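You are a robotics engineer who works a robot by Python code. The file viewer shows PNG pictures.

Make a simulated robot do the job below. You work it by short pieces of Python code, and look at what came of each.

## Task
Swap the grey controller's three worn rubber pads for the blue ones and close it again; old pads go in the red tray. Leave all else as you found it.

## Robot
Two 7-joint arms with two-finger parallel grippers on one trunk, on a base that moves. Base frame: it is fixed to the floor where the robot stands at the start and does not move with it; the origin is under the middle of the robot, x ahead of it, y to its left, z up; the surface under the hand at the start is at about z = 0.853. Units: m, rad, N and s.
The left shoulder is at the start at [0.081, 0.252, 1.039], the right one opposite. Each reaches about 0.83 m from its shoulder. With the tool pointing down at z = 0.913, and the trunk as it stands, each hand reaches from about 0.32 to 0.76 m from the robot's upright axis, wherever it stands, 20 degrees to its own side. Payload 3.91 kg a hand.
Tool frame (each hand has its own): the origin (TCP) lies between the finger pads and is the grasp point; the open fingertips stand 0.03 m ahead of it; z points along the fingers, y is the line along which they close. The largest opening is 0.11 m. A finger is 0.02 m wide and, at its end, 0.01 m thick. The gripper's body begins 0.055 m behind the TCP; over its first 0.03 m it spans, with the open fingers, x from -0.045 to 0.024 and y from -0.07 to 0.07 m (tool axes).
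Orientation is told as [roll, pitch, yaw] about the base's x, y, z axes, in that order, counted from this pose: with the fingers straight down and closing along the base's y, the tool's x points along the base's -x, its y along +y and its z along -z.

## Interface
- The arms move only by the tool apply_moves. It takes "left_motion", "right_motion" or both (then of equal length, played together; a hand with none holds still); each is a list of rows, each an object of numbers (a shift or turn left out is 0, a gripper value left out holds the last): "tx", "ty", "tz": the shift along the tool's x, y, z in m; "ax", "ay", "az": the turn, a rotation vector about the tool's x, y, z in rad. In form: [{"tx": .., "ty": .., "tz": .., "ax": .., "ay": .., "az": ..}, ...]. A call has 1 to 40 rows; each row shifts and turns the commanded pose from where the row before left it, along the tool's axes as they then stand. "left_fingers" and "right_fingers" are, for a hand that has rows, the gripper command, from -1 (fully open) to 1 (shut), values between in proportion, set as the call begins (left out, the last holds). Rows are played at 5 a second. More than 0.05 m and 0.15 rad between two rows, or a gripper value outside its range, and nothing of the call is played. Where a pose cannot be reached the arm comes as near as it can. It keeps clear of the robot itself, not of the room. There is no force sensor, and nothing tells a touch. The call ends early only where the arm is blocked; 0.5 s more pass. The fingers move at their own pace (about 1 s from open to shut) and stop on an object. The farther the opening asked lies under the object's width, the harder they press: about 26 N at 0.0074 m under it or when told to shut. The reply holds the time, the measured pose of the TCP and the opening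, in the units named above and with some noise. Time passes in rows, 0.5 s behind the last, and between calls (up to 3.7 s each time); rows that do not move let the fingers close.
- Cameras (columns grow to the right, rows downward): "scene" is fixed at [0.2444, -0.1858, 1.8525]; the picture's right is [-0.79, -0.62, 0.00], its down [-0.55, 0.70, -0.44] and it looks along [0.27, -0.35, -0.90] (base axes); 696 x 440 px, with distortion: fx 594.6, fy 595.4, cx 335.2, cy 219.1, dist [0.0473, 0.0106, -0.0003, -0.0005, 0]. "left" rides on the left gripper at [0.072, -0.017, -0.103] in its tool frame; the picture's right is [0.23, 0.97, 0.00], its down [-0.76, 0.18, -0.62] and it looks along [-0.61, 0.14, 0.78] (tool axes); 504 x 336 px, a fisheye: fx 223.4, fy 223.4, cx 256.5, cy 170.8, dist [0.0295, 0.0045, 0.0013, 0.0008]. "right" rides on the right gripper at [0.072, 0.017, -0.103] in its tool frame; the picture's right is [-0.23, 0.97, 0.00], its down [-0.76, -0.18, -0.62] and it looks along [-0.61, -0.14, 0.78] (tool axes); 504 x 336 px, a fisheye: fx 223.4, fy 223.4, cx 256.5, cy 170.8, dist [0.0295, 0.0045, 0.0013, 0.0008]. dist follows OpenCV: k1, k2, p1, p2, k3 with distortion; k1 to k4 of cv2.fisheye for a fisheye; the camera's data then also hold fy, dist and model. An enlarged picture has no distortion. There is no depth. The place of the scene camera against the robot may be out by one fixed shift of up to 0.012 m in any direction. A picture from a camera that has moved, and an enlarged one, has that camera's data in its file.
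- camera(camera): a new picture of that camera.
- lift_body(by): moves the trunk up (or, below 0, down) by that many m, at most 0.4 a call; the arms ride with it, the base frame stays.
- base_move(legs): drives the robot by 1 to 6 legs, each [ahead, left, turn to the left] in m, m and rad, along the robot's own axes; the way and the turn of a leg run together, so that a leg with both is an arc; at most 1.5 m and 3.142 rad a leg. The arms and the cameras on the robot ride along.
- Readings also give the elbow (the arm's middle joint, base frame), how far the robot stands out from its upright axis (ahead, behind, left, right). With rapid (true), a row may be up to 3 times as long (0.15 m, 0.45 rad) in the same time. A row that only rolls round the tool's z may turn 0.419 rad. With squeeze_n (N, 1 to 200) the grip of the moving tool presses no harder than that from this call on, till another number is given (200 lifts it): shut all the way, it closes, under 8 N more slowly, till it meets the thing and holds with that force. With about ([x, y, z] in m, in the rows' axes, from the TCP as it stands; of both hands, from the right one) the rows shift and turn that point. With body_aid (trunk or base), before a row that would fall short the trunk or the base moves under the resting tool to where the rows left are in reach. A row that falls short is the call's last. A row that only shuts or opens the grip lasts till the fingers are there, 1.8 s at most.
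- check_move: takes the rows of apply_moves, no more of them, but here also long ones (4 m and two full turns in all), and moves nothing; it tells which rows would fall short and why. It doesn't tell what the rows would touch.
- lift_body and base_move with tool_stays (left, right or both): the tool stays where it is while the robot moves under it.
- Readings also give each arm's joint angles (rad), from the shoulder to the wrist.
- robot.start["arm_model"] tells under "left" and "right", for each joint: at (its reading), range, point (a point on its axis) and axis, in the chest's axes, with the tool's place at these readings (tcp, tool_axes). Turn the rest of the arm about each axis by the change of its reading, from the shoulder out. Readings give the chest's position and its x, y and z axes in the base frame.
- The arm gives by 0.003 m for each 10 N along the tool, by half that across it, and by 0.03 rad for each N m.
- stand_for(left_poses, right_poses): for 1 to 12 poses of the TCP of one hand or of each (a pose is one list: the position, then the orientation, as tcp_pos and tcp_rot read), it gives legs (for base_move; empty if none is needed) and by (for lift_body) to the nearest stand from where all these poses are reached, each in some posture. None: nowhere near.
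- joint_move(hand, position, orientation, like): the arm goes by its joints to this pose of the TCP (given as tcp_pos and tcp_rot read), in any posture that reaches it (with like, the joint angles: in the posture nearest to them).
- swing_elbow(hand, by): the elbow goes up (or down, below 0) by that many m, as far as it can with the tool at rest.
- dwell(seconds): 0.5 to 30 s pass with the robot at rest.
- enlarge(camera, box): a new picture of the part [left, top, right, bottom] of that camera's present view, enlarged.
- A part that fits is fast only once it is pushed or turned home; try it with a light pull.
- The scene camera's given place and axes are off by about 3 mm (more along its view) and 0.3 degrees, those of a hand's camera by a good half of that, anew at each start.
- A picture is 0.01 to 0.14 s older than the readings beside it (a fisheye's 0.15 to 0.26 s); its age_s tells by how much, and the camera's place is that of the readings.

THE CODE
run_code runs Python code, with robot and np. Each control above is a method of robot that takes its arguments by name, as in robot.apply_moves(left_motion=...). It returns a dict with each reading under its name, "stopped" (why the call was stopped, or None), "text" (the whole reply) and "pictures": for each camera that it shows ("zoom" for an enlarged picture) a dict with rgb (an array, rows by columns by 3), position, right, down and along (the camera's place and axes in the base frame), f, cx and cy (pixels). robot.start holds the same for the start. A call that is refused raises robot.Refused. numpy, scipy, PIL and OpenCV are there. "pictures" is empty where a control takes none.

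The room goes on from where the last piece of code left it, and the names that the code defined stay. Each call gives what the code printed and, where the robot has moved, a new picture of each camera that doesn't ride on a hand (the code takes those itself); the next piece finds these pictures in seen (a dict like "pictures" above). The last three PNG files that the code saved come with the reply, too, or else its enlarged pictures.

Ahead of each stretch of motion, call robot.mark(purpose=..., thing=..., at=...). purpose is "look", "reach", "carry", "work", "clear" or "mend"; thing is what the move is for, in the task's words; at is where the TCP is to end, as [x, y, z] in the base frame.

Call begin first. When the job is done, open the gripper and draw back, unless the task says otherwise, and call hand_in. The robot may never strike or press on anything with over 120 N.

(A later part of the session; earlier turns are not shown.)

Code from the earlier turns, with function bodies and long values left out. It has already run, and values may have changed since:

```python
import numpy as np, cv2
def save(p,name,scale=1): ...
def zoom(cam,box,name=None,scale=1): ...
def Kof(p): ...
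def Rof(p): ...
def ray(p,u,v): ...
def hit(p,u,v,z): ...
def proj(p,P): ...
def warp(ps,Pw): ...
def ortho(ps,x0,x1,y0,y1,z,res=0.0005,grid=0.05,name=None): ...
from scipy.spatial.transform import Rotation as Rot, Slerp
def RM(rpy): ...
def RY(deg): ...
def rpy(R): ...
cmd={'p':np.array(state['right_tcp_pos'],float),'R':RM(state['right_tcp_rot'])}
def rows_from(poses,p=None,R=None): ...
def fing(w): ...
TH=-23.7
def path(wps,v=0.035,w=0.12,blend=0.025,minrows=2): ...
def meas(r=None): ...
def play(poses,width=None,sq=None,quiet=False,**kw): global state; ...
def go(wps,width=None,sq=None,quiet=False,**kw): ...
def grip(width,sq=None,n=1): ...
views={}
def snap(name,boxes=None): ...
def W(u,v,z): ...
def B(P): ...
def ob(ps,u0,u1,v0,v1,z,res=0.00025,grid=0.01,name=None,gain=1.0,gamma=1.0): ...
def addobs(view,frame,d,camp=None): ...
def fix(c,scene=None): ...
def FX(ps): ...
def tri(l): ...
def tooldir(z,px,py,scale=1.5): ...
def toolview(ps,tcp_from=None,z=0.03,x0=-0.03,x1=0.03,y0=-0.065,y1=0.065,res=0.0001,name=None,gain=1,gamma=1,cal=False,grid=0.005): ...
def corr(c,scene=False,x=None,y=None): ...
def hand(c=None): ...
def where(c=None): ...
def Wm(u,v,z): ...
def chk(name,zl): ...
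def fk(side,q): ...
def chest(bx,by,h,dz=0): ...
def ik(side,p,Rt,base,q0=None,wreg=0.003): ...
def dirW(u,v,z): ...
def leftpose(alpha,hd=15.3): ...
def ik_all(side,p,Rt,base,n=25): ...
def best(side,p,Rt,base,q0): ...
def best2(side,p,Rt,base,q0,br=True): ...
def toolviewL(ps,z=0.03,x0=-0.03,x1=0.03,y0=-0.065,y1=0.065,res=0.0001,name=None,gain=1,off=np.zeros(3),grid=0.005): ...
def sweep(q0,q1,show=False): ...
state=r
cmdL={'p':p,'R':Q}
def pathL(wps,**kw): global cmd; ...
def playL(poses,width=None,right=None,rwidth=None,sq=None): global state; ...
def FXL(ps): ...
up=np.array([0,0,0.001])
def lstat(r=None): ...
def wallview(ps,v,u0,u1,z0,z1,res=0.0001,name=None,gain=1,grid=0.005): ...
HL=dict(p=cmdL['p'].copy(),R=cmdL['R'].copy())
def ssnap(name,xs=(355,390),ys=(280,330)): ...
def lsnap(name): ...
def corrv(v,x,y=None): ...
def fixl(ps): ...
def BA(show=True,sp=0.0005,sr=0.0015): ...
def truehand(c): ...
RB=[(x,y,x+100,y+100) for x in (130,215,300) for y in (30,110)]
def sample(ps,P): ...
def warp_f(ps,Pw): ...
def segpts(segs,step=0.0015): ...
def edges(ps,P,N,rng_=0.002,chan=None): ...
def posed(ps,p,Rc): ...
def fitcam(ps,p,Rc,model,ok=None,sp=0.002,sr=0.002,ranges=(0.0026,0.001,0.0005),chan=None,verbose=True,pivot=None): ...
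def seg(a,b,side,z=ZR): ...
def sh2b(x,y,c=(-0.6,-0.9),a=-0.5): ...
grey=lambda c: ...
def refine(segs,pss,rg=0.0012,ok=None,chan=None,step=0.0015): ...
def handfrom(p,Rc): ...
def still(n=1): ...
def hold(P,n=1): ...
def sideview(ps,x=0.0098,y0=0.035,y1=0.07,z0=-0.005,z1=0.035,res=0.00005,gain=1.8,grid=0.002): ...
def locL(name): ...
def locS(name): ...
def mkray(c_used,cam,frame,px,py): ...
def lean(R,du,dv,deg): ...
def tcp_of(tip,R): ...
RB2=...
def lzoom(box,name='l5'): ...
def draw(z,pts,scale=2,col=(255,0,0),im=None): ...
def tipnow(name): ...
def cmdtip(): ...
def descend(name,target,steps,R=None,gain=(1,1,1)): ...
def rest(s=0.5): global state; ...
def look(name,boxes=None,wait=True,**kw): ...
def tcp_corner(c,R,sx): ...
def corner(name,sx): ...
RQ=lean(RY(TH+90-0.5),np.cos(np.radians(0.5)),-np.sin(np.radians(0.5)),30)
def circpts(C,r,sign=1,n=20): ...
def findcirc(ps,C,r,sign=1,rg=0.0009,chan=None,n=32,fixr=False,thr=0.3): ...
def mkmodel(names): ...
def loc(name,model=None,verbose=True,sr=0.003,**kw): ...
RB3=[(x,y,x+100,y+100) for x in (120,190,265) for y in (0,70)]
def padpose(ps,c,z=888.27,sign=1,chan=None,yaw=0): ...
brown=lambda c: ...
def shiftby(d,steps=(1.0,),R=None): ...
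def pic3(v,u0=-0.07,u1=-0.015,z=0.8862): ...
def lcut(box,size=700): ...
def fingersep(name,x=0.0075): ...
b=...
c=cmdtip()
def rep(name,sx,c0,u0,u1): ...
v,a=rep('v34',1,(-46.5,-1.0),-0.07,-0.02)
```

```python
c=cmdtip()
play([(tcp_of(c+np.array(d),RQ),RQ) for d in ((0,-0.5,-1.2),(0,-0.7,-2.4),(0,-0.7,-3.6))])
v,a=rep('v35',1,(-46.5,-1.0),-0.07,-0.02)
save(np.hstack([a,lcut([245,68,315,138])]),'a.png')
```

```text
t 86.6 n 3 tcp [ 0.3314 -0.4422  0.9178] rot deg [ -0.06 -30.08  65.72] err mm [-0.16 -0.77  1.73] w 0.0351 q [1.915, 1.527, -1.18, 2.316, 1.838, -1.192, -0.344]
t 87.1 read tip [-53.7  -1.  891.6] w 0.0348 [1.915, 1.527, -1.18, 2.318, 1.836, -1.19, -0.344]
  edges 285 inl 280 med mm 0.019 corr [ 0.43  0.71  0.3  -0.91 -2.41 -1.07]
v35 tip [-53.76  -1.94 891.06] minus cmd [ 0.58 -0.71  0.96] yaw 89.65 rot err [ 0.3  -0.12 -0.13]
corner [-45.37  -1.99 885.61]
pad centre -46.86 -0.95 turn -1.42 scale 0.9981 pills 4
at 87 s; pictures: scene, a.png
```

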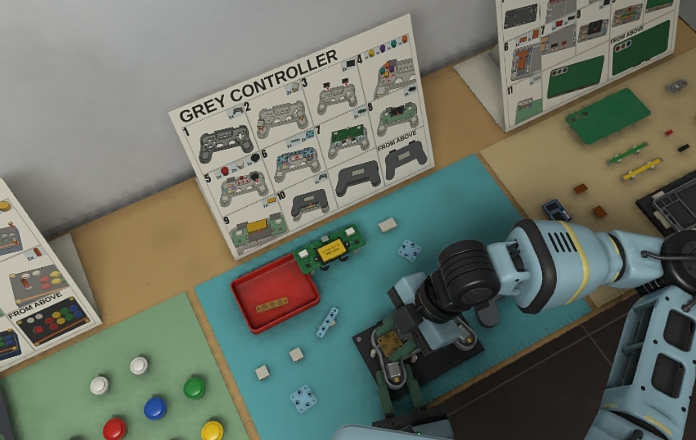

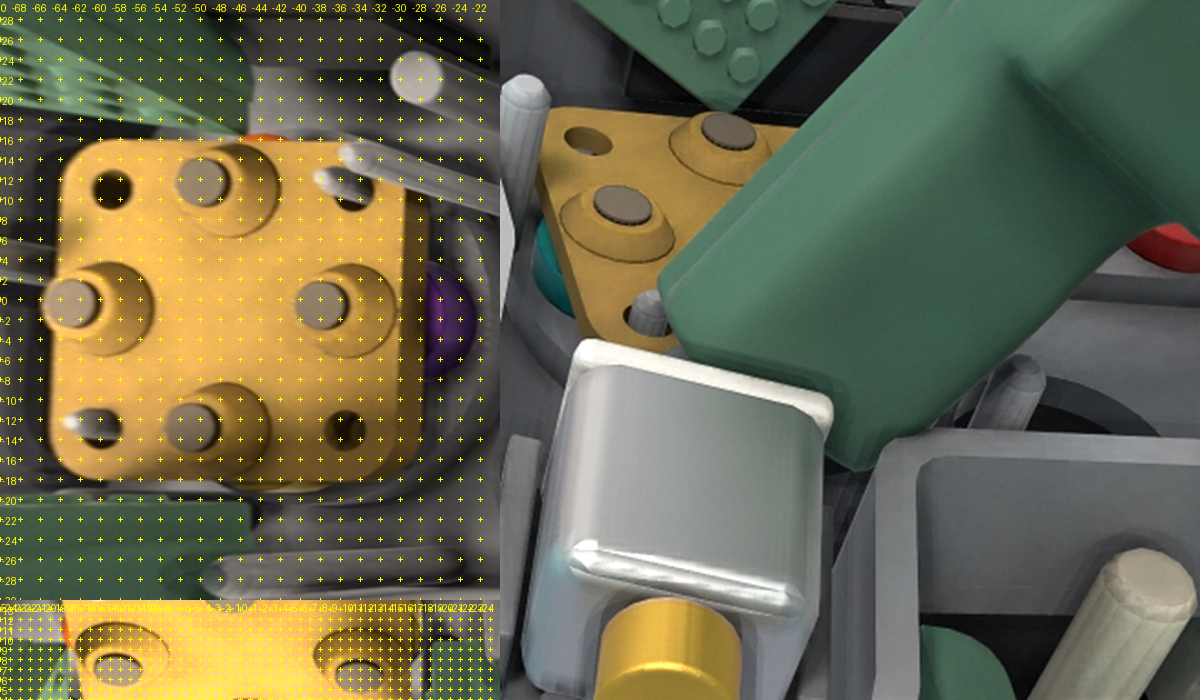

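```python
c=cmdtip()
play([(tcp_of(c+np.array(d),RQ),RQ) for d in ((0.3,0.7,-1.2),(0.6,1.0,-2.5))])
v,a=rep('v36',1,(-46.7,-1.0),-0.07,-0.02)
save(np.hstack([a,lcut([245,68,315,138])]),'a.png')
```

```text
t 87.7 n 2 tcp [ 0.3311 -0.4411  0.9183] rot deg [ -0.4  -30.37  66.12] err mm [-1.14  1.28  4.73] w 0.035 q [1.909, 1.532, -1.182, 2.32, 1.834, -1.182, -0.353]
t 88.2 read tip [-54.7  -1.6 891.9] w 0.035 [1.909, 1.532, -1.183, 2.32, 1.834, -1.18, -0.354]
  edges 290 inl 285 med mm 0.021 corr [-1.3   1.18 -0.12 -1.2  -5.79  1.46]
v36 tip [-53.79  -1.74 889.76] minus cmd [-0.05 -1.51  2.16] yaw 90.09 rot err [ 0.47 -0.4  -0.5 ]
corner [-45.42  -1.72 884.27]
pad centre -47.05 -0.99 turn -1.44 scale 0.9994 pills 4
at 88 s; pictures: scene, a.png
```

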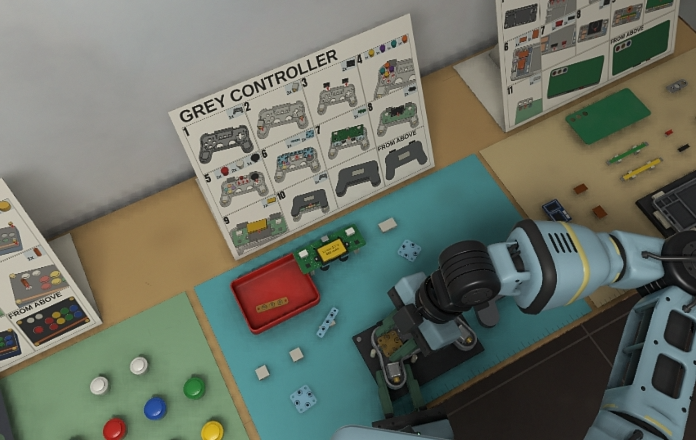

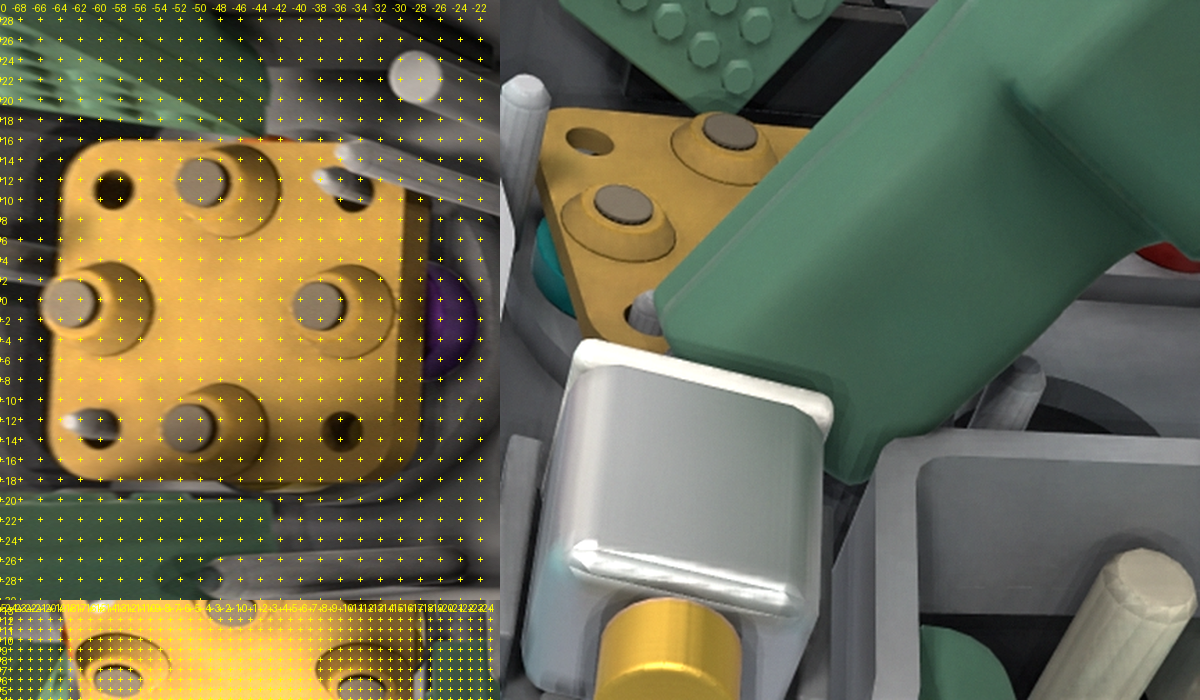

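```python
c=cmdtip()
play([(tcp_of(c+np.array(d),RQ),RQ) for d in ((-0.3,-0.8,1.8),(-0.5,-1.4,3.2))])
grip(0.0,sq=14)
robot.mark(purpose='carry',thing="left worn rubber pad, to the red tray",at=list(Wm(-150,195,890)))
c=cmdtip()
play([(tcp_of(c+np.array(d),RQ),RQ) for d in ((0,-0.1,1.5),(0,-0.2,3.2),(0,-0.2,5))])
v,a=rep('v37',1,(-46.7,-1.0),-0.07,-0.02)
save(np.hstack([a,lcut([240,58,320,138])]),'a.png')
```

```text
t 88.9 n 2 tcp [ 0.3312 -0.4409  0.918 ] rot deg [  0.   -30.08  65.78] err mm [0.04 0.46 1.23] w 0.0353 q [1.911, 1.529, -1.18, 2.32, 1.834, -1.187, -0.346]
t 89.7 n 1 tcp [ 0.3318 -0.44    0.9168] rot deg [ -0.11 -30.02  65.72] err mm [0.64 1.36 0.03] w 0.0332 q [1.911, 1.525, -1.178, 2.318, 1.831, -1.192, -0.34]
t 90.8 n 3 tcp [ 0.331  -0.4408  0.9191] rot deg [ -0.23 -30.02  65.83] err mm [ 0.02  0.48 -2.67] w 0.0331 q [1.915, 1.525, -1.173, 2.32, 1.836, -1.197, -0.339]
t 91.3 read tip [-54.7  -1.9 893.4] w 0.0331 [1.915, 1.525, -1.173, 2.32, 1.836, -1.197, -0.339]
  edges 298 inl 291 med mm 0.02 corr [-0.8   0.39 -1.45  4.45  4.92  2.78]
v37 tip [-53.92  -1.13 890.44] minus cmd [ 0.32  0.7  -5.35] yaw 89.34 rot err [-0.11 -0.02  0.14]
corner [-45.51  -1.23 885.01]
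pad centre -47.96 -0.85 turn -1.87 scale 1.011 pills 4
at 91 s; pictures: scene, a.png
```

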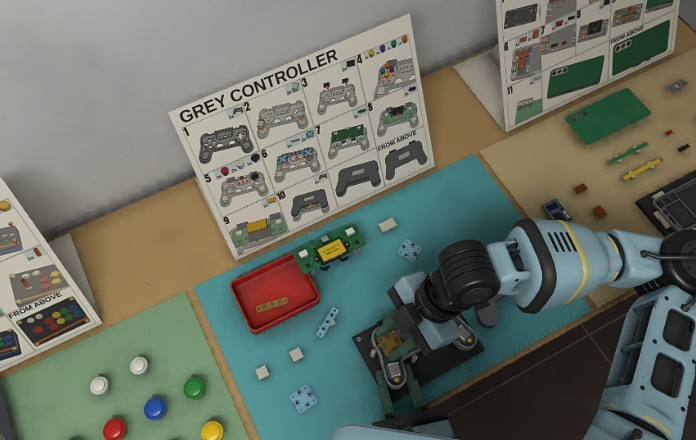

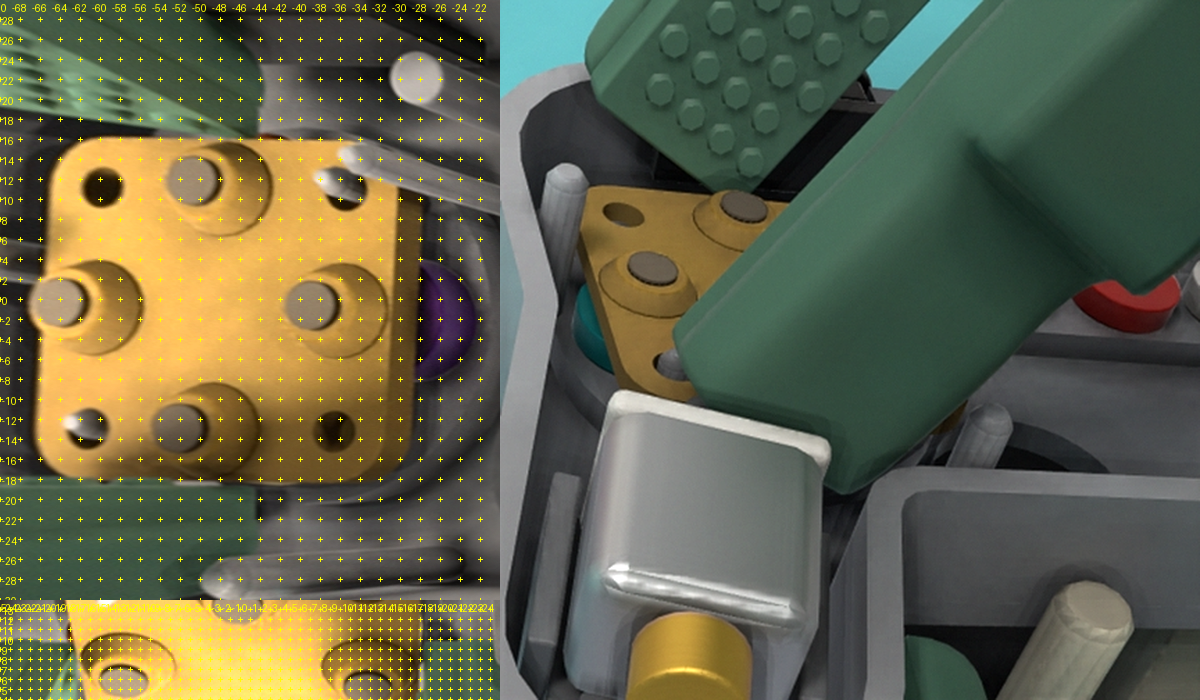

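```python
lstat(); c=cmdtip()
r=playL([(HL['p']-d*up,HL['R']) for d in (2,3,3)],right=[(tcp_of(c+np.array(d),RQ),RQ) for d in ((0,0,0.7),(0,0,1.7),(0,0,2.7))])
v,a=rep('v38',1,(-48,-1.0),-0.07,-0.02)
save(np.hstack([a,lcut([240,58,320,138])]),'a.png')
```

```text
L tip [-63.2 -37.  875.7] rot err [-0.61  0.37  0.22] w 0.0335
t 92.2 L tip [-63.5 -37.2 874.7] cmd tip [-64.8 -36.3 871.8] rot err [-0.63  0.48  0.07] w 0.0335 [1.826, -0.246, -1.749, 1.922, -0.059, -1.478, -1.618] elbow [-0.432 -0.215  0.937]
t 92.7 read tip [-53.8  -0.3 897.1] w 0.0331 [1.918, 1.525, -1.169, 2.316, 1.845, -1.203, -0.342]
  edges 299 inl 289 med mm 0.018 corr [-0.21 -0.37 -1.96 26.84 38.17 -0.3 ]
v38 tip [-53.88  -0.88 892.01] minus cmd [ 0.36  0.95 -6.48] yaw 88.06 rot err [-2.2  -0.47  1.23]
corner [-45.52  -1.19 886.51]
pad centre -49.93 -0.36 turn -2.12 scale 1.0431 pills 3
at 93 s; pictures: scene, a.png
```

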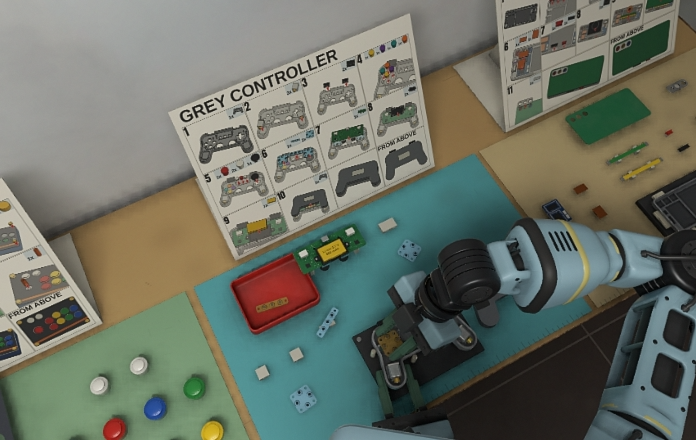

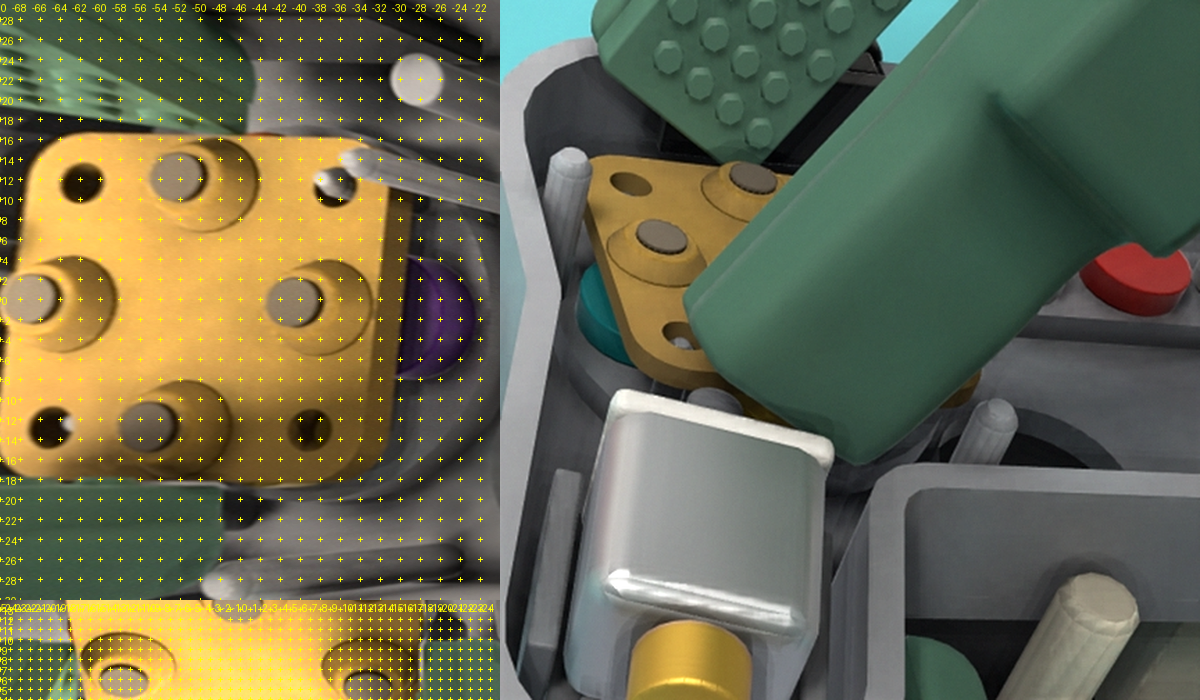

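```python
def turnabout(P,deg,dz,n):
    o=[]
    for k in (np.arange(n)+1)/n:
        Q=Rot.from_euler('z',deg*k,degrees=True).as_matrix(); o.append((P+Q@(cmd['p']-P)+dz*k*up,Q@cmd['R']))
    return o
play(turnabout(Wm(-34.8,11.3,889),2.5,1.0,3))
lstat()
v=look('v39',RB3); print(corner('v39',1))
save(lcut([235,48,335,148],900),'a.png')
```

```text
t 93.5 n 3 tcp [ 0.3314 -0.4431  0.9242] rot deg [  0.11 -30.25  67.95] err mm [ 0.82 -1.36 -1.27] w 0.0331 q [1.918, 1.522, -1.162, 2.3, 1.876, -1.216, -0.393]
L tip [-63.6 -37.1 874.8] rot err [-0.56  0.54  0.14] w 0.0335
t 94.0 read tip [-52.9  -1.3 898.3] w 0.0331 [1.918, 1.524, -1.162, 2.3, 1.876, -1.216, -0.393]
  edges 285 inl 280 med mm 0.016 corr [-0.85  1.15 -2.05 27.92 39.47  1.16]
v39 tip [-53.03  -1.47 894.9 ] minus cmd [ 0.62  1.2  -4.6 ] yaw 90.08 rot err [-2.25 -0.81  1.63]
[-44.69164212  -1.48828264 889.35365297]
at 94 s; pictures: scene, a.png
```

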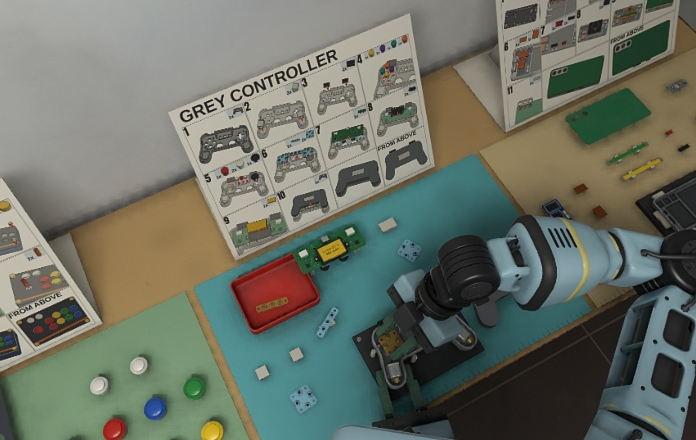

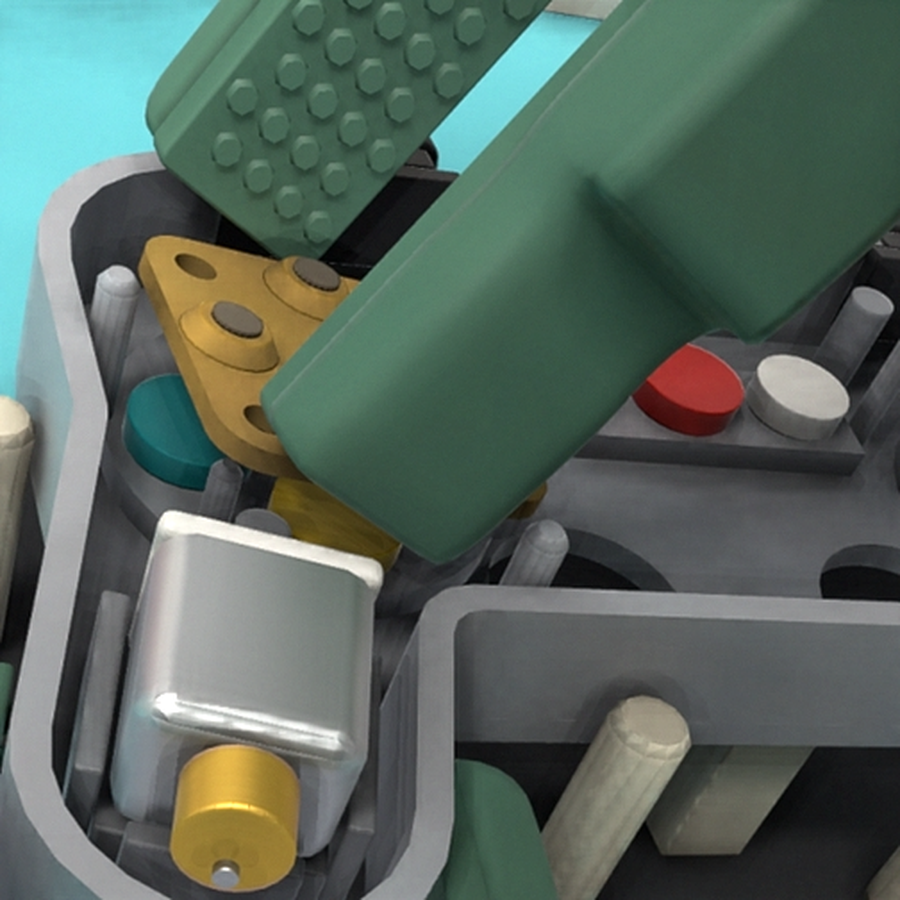

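```python
zoom('right',[225,70,305,150],'a.png',2)
a=lcut([252,85,308,141],900); save(a,'b.png')
zoom('scene',[372,322,422,362],'c.png',1.3);
```

```text
at 94 s; pictures: a.png, b.png, c.png
```

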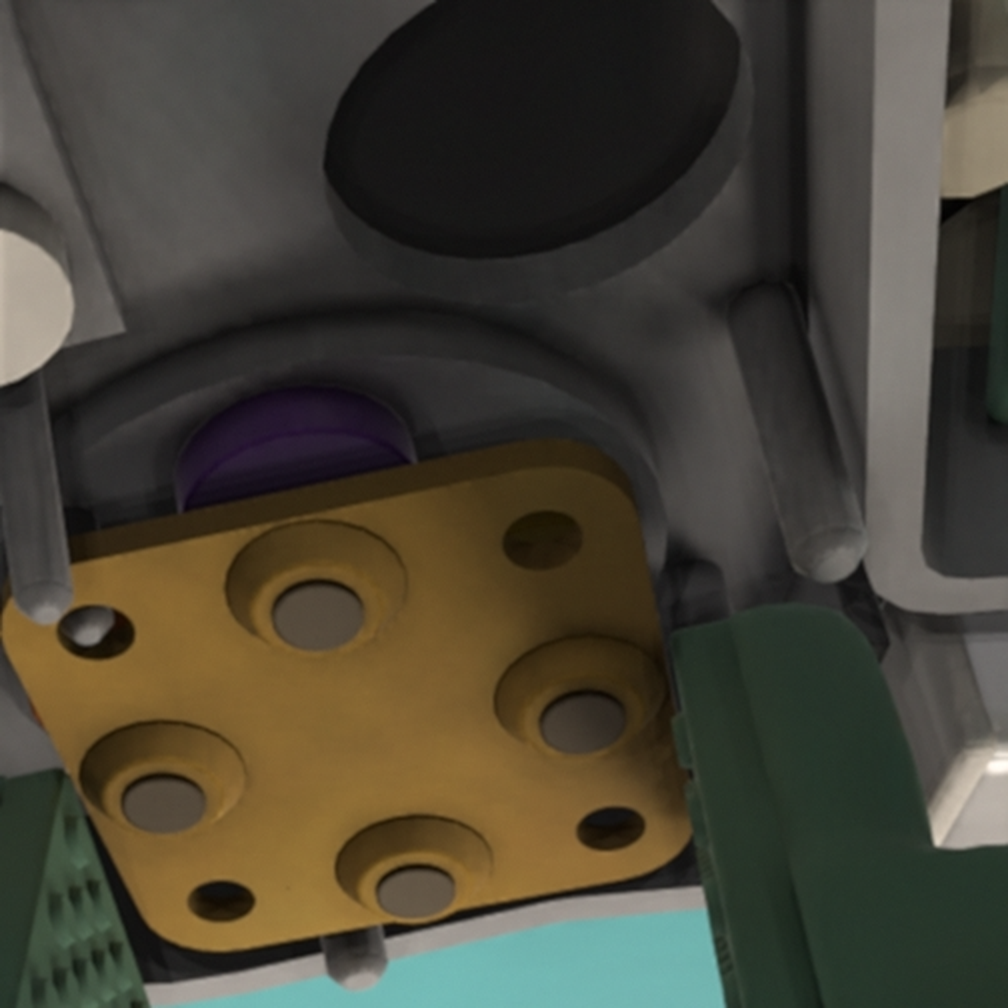

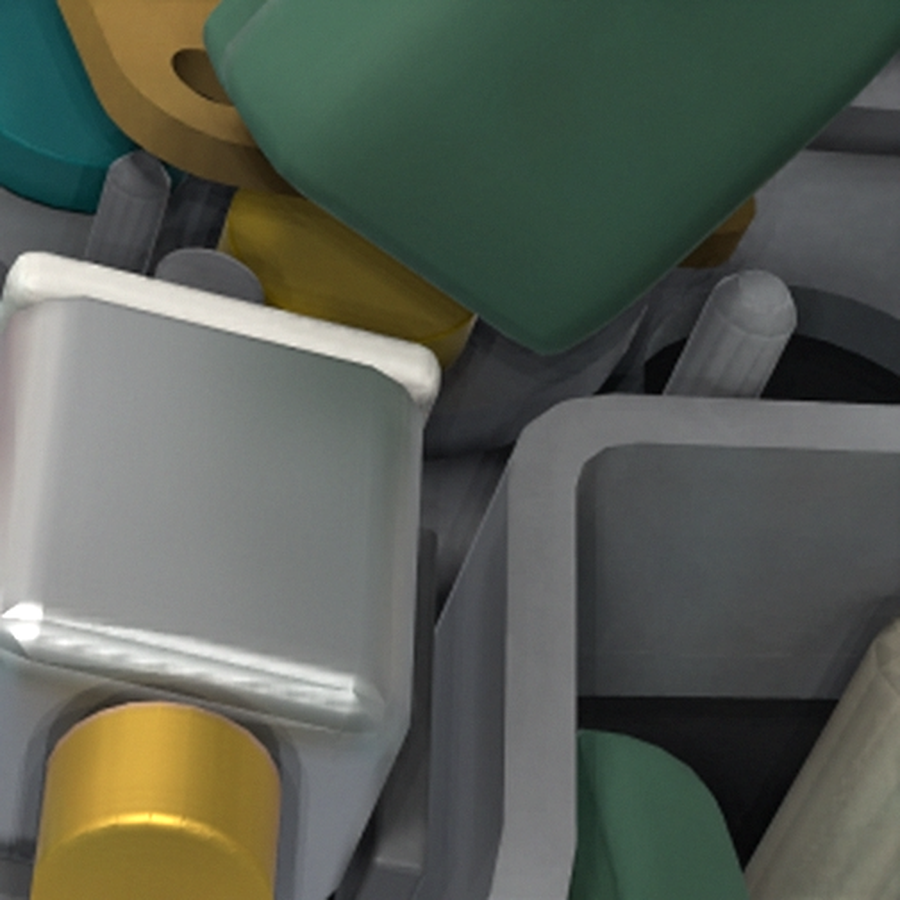

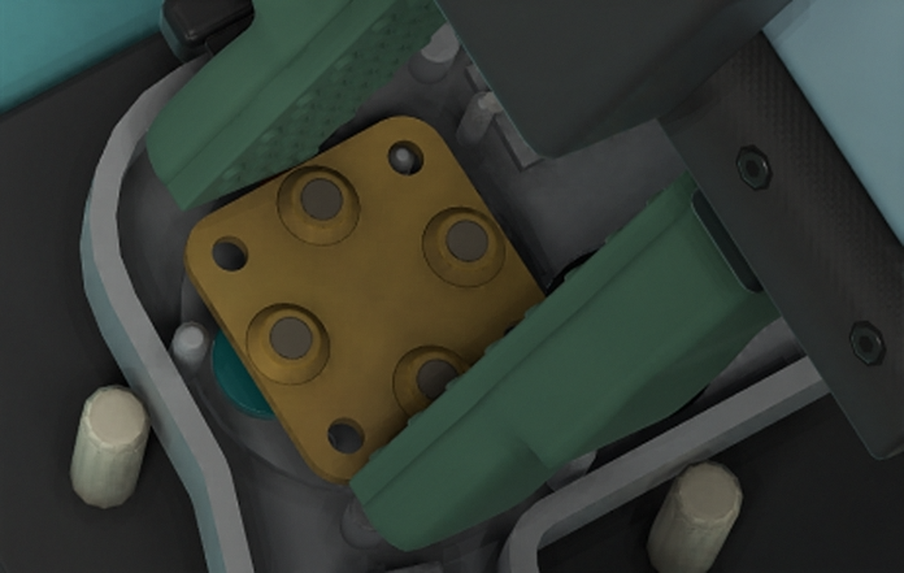

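```python
import inspect
print(RB,RB2,RB3)
sc=robot.camera(camera='scene')['pictures']['scene']; save(sc,'scene.png',1.6)
r=robot.camera(camera='right')['pictures']['right']; save(r,'r.png',2)
save(lcut([240,30,420,190],900),'l.png')
print(B(cmd['p'])*1e3, cmdtip(), B(cmdL['p'])*1e3, B(HL['p'])*1e3)
```

```text
[(130, 30, 230, 130), (130, 110, 230, 210), (215, 30, 315, 130), (215, 110, 315, 210), (300, 30, 400, 130), (300, 110, 400, 210)] [(165, 0, 265, 100), (165, 65, 265, 165), (165, 130, 265, 230), (250, 0, 350, 100), (250, 65, 350, 165), (250, 130, 350, 230)] [(120, 0, 220, 100), (120, 70, 220, 170), (190, 0, 290, 100), (190, 70, 290, 170), (265, 0, 365, 100), (265, 70, 365, 170)]
[-38.65756996  -2.1441306  925.474733  ] [-53.64843236  -2.66762305 899.49397089] [-72.49527961 -64.15149038 880.06912067] [-72.49527961 -64.15149038 883.06912067]
at 94 s; pictures: scene.png, r.png, l.png
```

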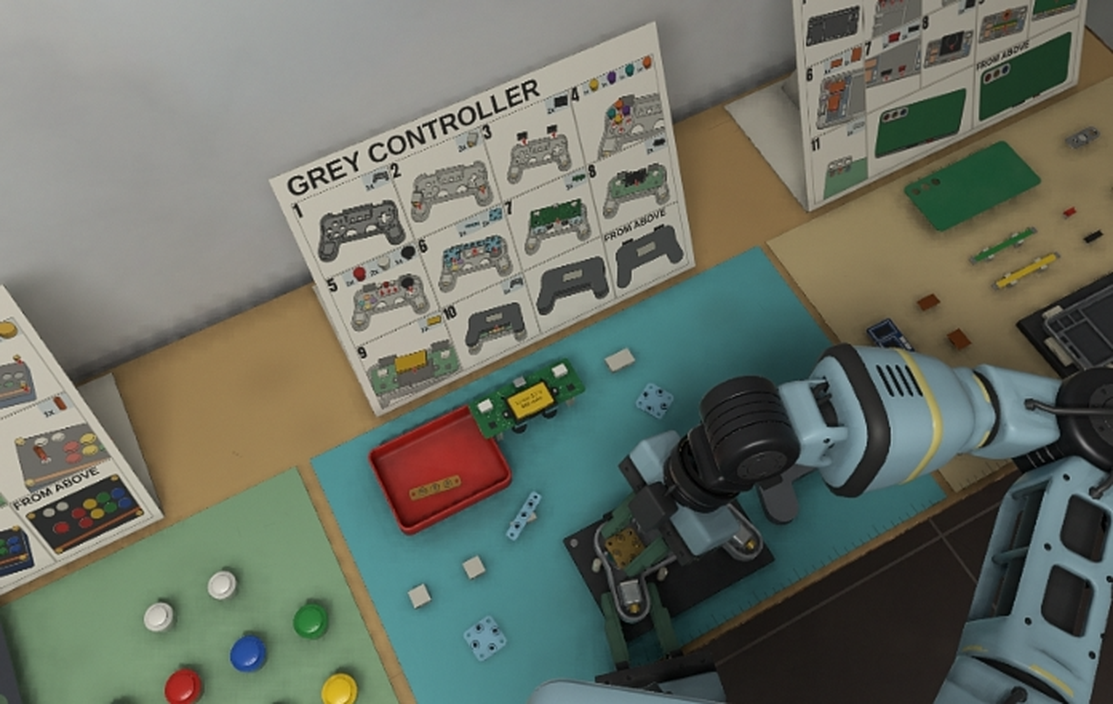

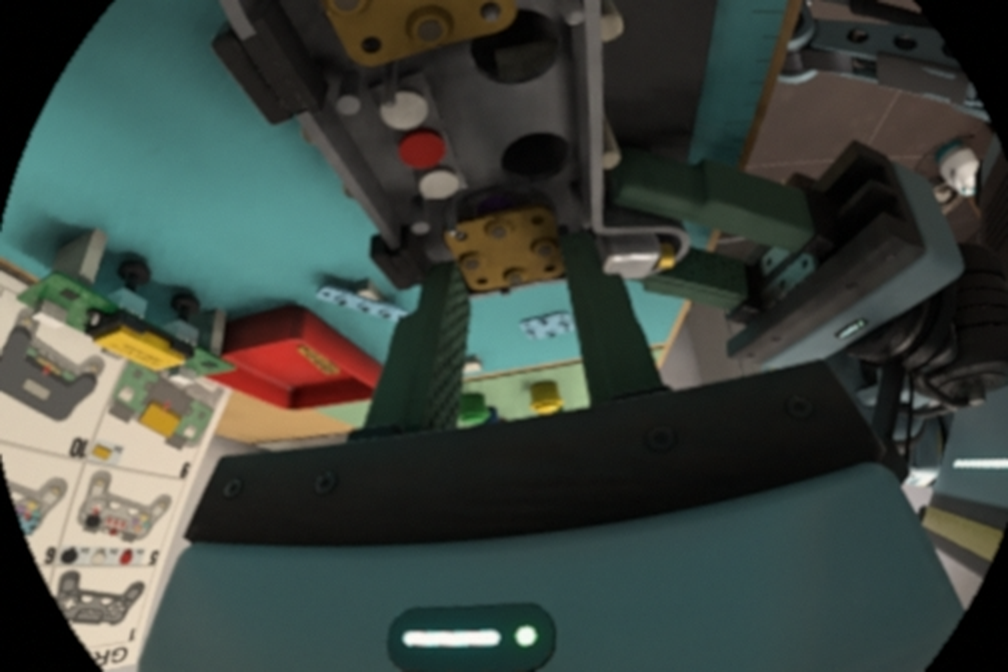

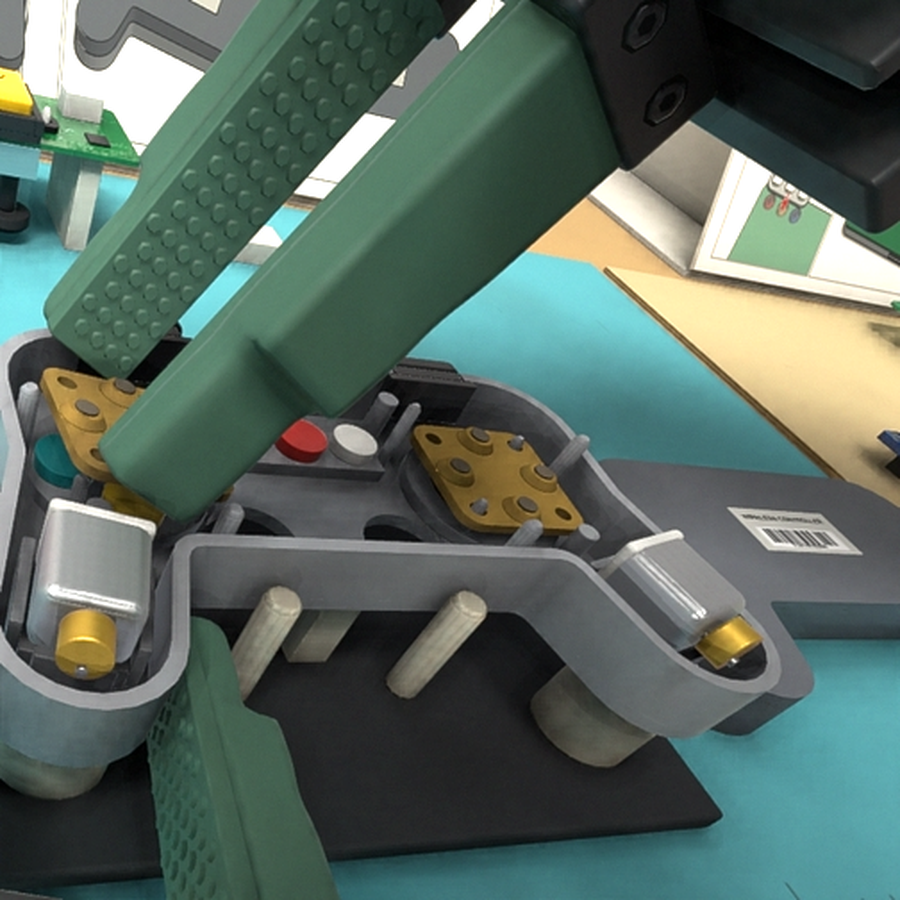

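```python
c=cmdtip(); R=cmd['R']
tgt=tcp_of(c+np.array([0,0,22.]),R)
robot.mark(purpose='carry',thing='worn left rubber pad',at=[float(x) for x in tgt])
P=[(tcp_of(c+np.array([0,0,z]),R),R) for z in (1.5,3.5,6,10,16,22)]
play(P)
save(lcut([240,30,420,190],900),'l.png')
r=robot.camera(camera='right')['pictures']['right']; save(r,'r.png',2)
```

```text
t 95.5 n 6 tcp [ 0.3305 -0.4403  0.9467] rot deg [  0.4  -30.14  67.84] err mm [-0.08  1.44 -0.77] w 0.0331 q [1.953, 1.504, -1.117, 2.285, 1.92, -1.279, -0.368]
at 96 s; pictures: scene, l.png, r.png
```

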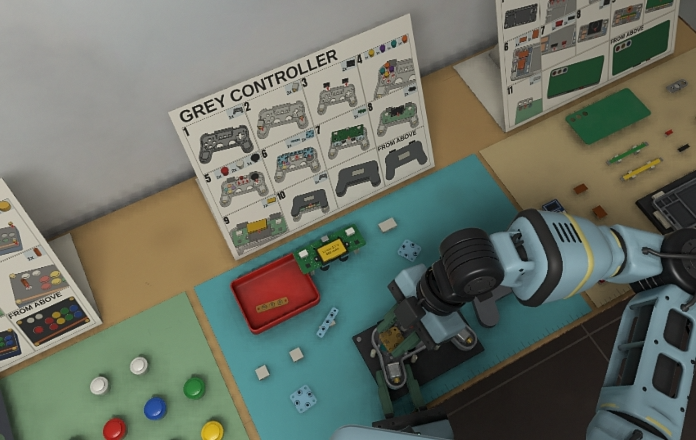

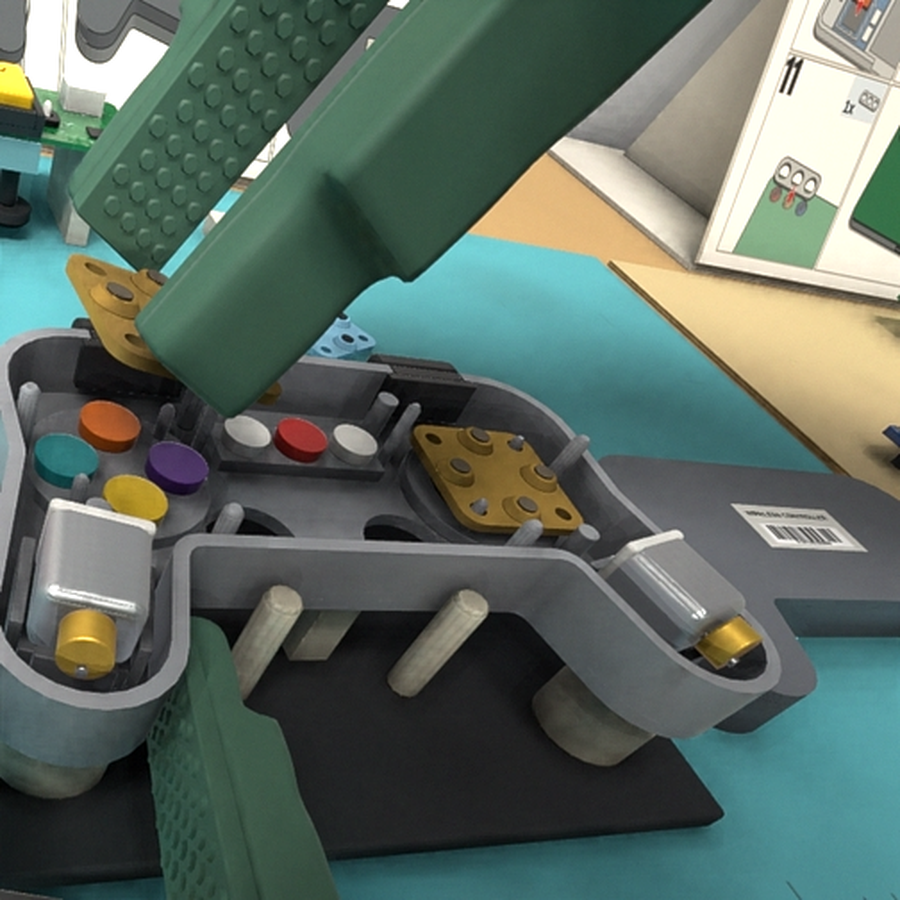

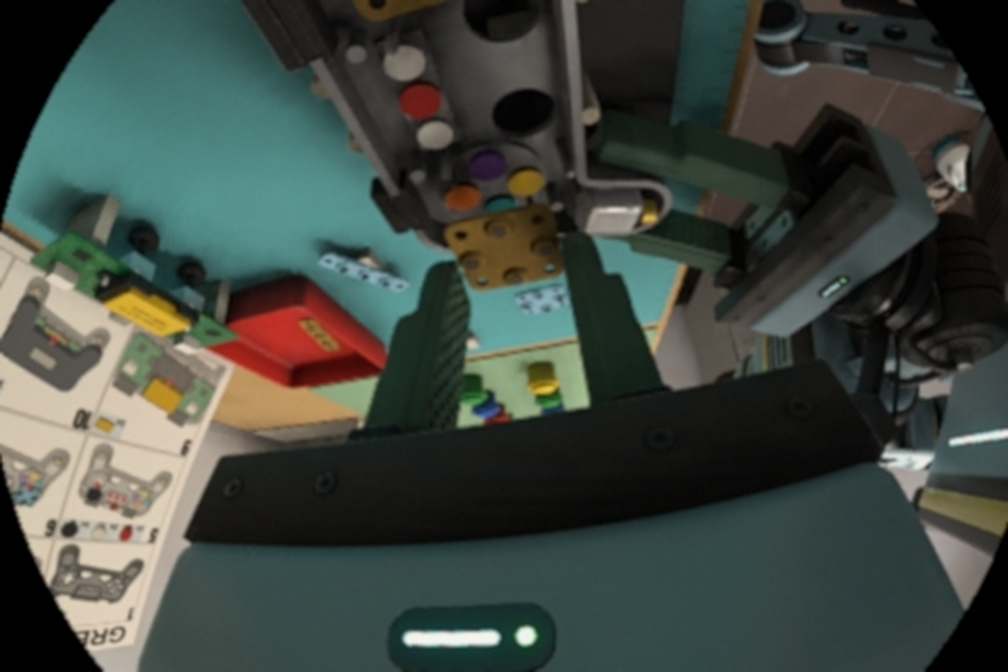

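```python
zs=[zoom('scene',[x,y,x+116,y+73]) for x in (220,) for y in (235,270)]
ob(FX(zs),-0.26,-0.08,0.10,0.245,0.857,res=0.0002,name='tray.png',gain=1.5)
RD=lean(RY(TH+85),1,0,15)
wp=[(tcp_corner((-60,30,935),cmd['R'],1),cmd['R']),(tcp_corner((-145,172,925),RD,1),RD),(tcp_corner((-145,178,862),RD,1),RD)]
P=path(wp,v=0.04)
print(len(P)); print(robot.check_move(right_motion=rows_from(P))['text'])
```

```text
9
every row is in reach
at 96 s; pictures: scene, tray.png
```

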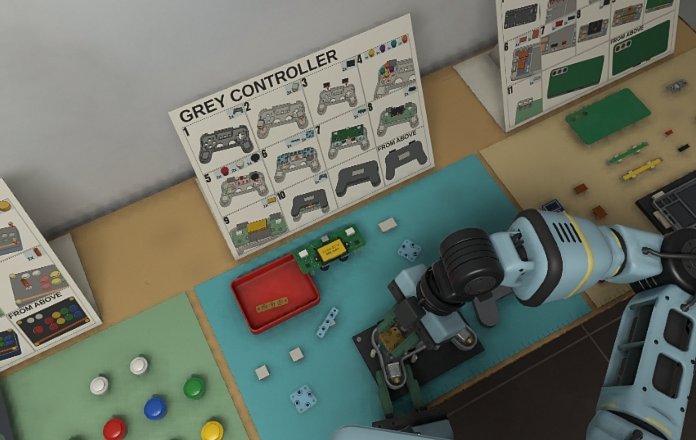

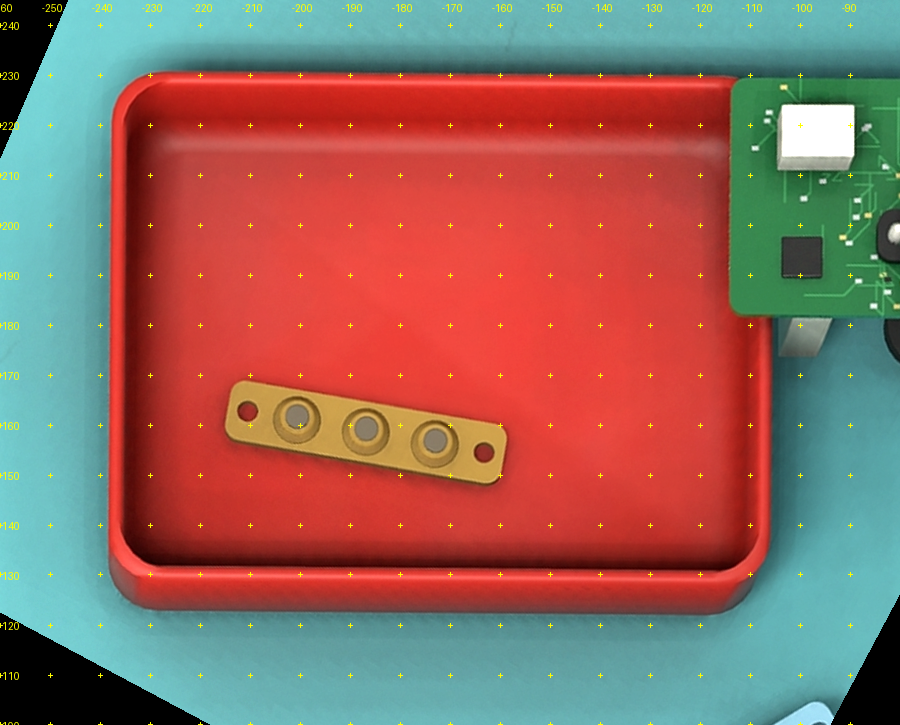

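```python
wp=[(tcp_corner((-62,30,935),cmd['R'],1),cmd['R']),(tcp_corner((-143,172,925),RD,1),RD),(tcp_corner((-143,177,863),RD,1),RD)]
P=path(wp,v=0.035)
robot.mark(purpose='carry',thing='worn left rubber pad to the red tray',at=[float(x) for x in P[-1][0]])
PL=[(HL['p'],HL['R'])]*len(P)
playL(PL,width=0.039,right=P)
print(state['right_grip_width'],B(meas()[0])*1e3)
save(lcut([240,30,420,190],900),'l.png')
r=robot.camera(camera='right')['pictures']['right']; save(r,'r.png',2)
```

```text
t 98.0 L tip [-66.4 -36.2 874.8] cmd tip [-64.8 -36.3 874.8] rot err [-0.06  0.03  0.08] w 0.0387 [1.826, -0.25, -1.745, 1.922, -0.047, -1.489, -1.623] elbow [-0.428 -0.211  0.937]
0.0331 [-142.96847132  178.15966494  896.3       ]
at 98 s; pictures: scene, l.png, r.png
```

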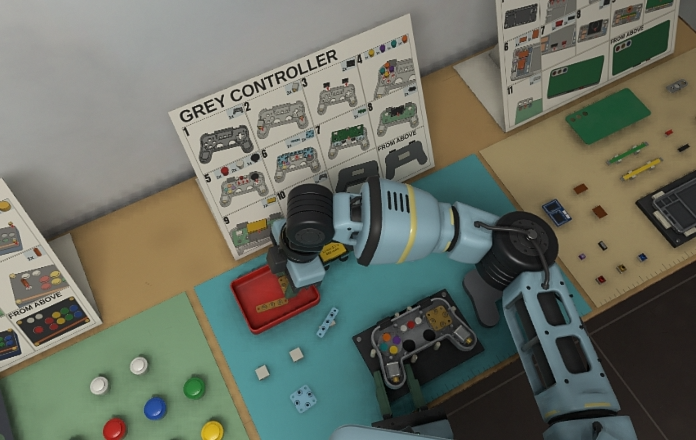

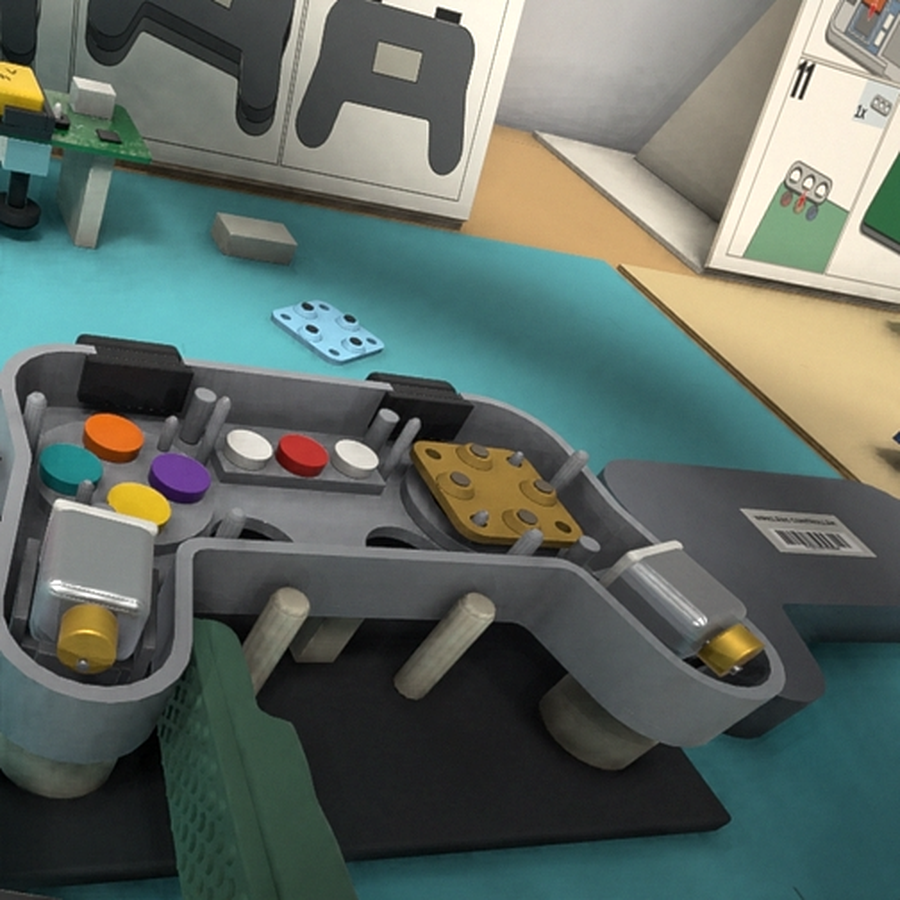

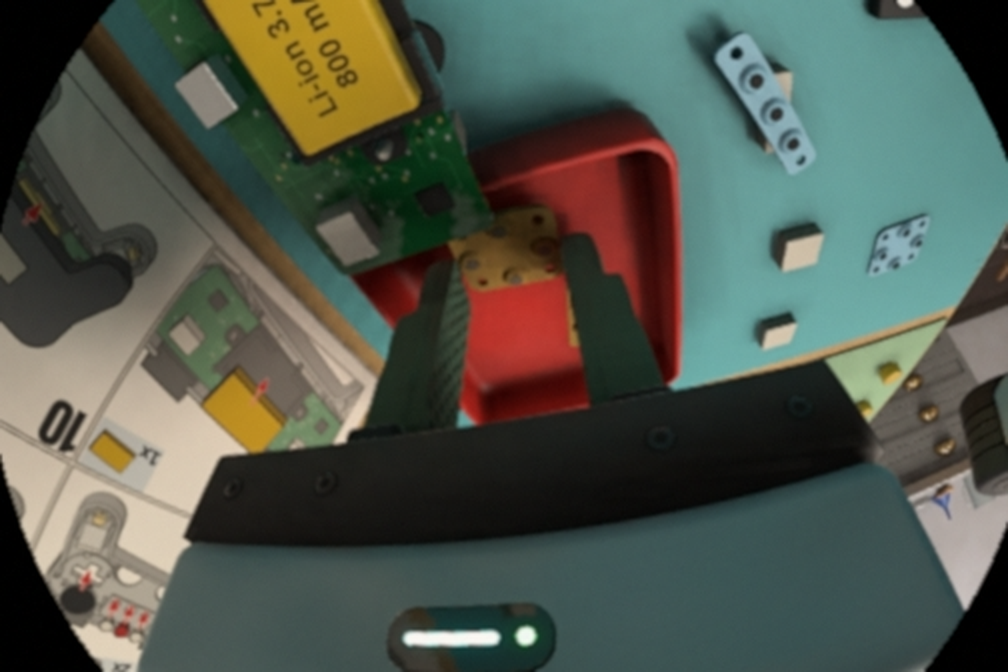

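```python
robot.mark(purpose='clear',thing='worn left rubber pad in the red tray',at=[float(x) for x in cmd['p']])
PR=[(cmd['p'],cmd['R'])]*3
PL=[(HL['p'],HL['R'])]*2+[(HL['p']-0.7*up,HL['R'])]
playL(PL,width=0.0,right=PR,rwidth=0.040)
print(state['right_grip_width'],state['left_grip_width'])
ssnap('s5'); ps=locS('s5')
ob(ps,-0.08,0.08,-0.05,0.04,0.8862,res=0.00013,name='o.png',gain=1.7,grid=0.005)
padpose(ps,(45.5,-1.3),chan=brown)
r=robot.camera(camera='right')['pictures']['right']; save(r,'r.png',2)
```

```text
t 99.3 L tip [-64.5 -36.2 874.6] cmd tip [-64.8 -36.3 874.1] rot err [-0.23  0.03  0.08] w 0.0337 [1.827, -0.248, -1.745, 1.922, -0.047, -1.484, -1.623] elbow [-0.431 -0.211  0.94 ]
0.0403 0.0337
  edges 495 inl 475 med mm 0.023 corr [-0.25  0.07  0.54  0.    3.3   8.67]
pad centre 45.4 -1.37 turn -0.5 scale 1.0012 pills 4
at 99 s; pictures: scene, o.png, r.png
```

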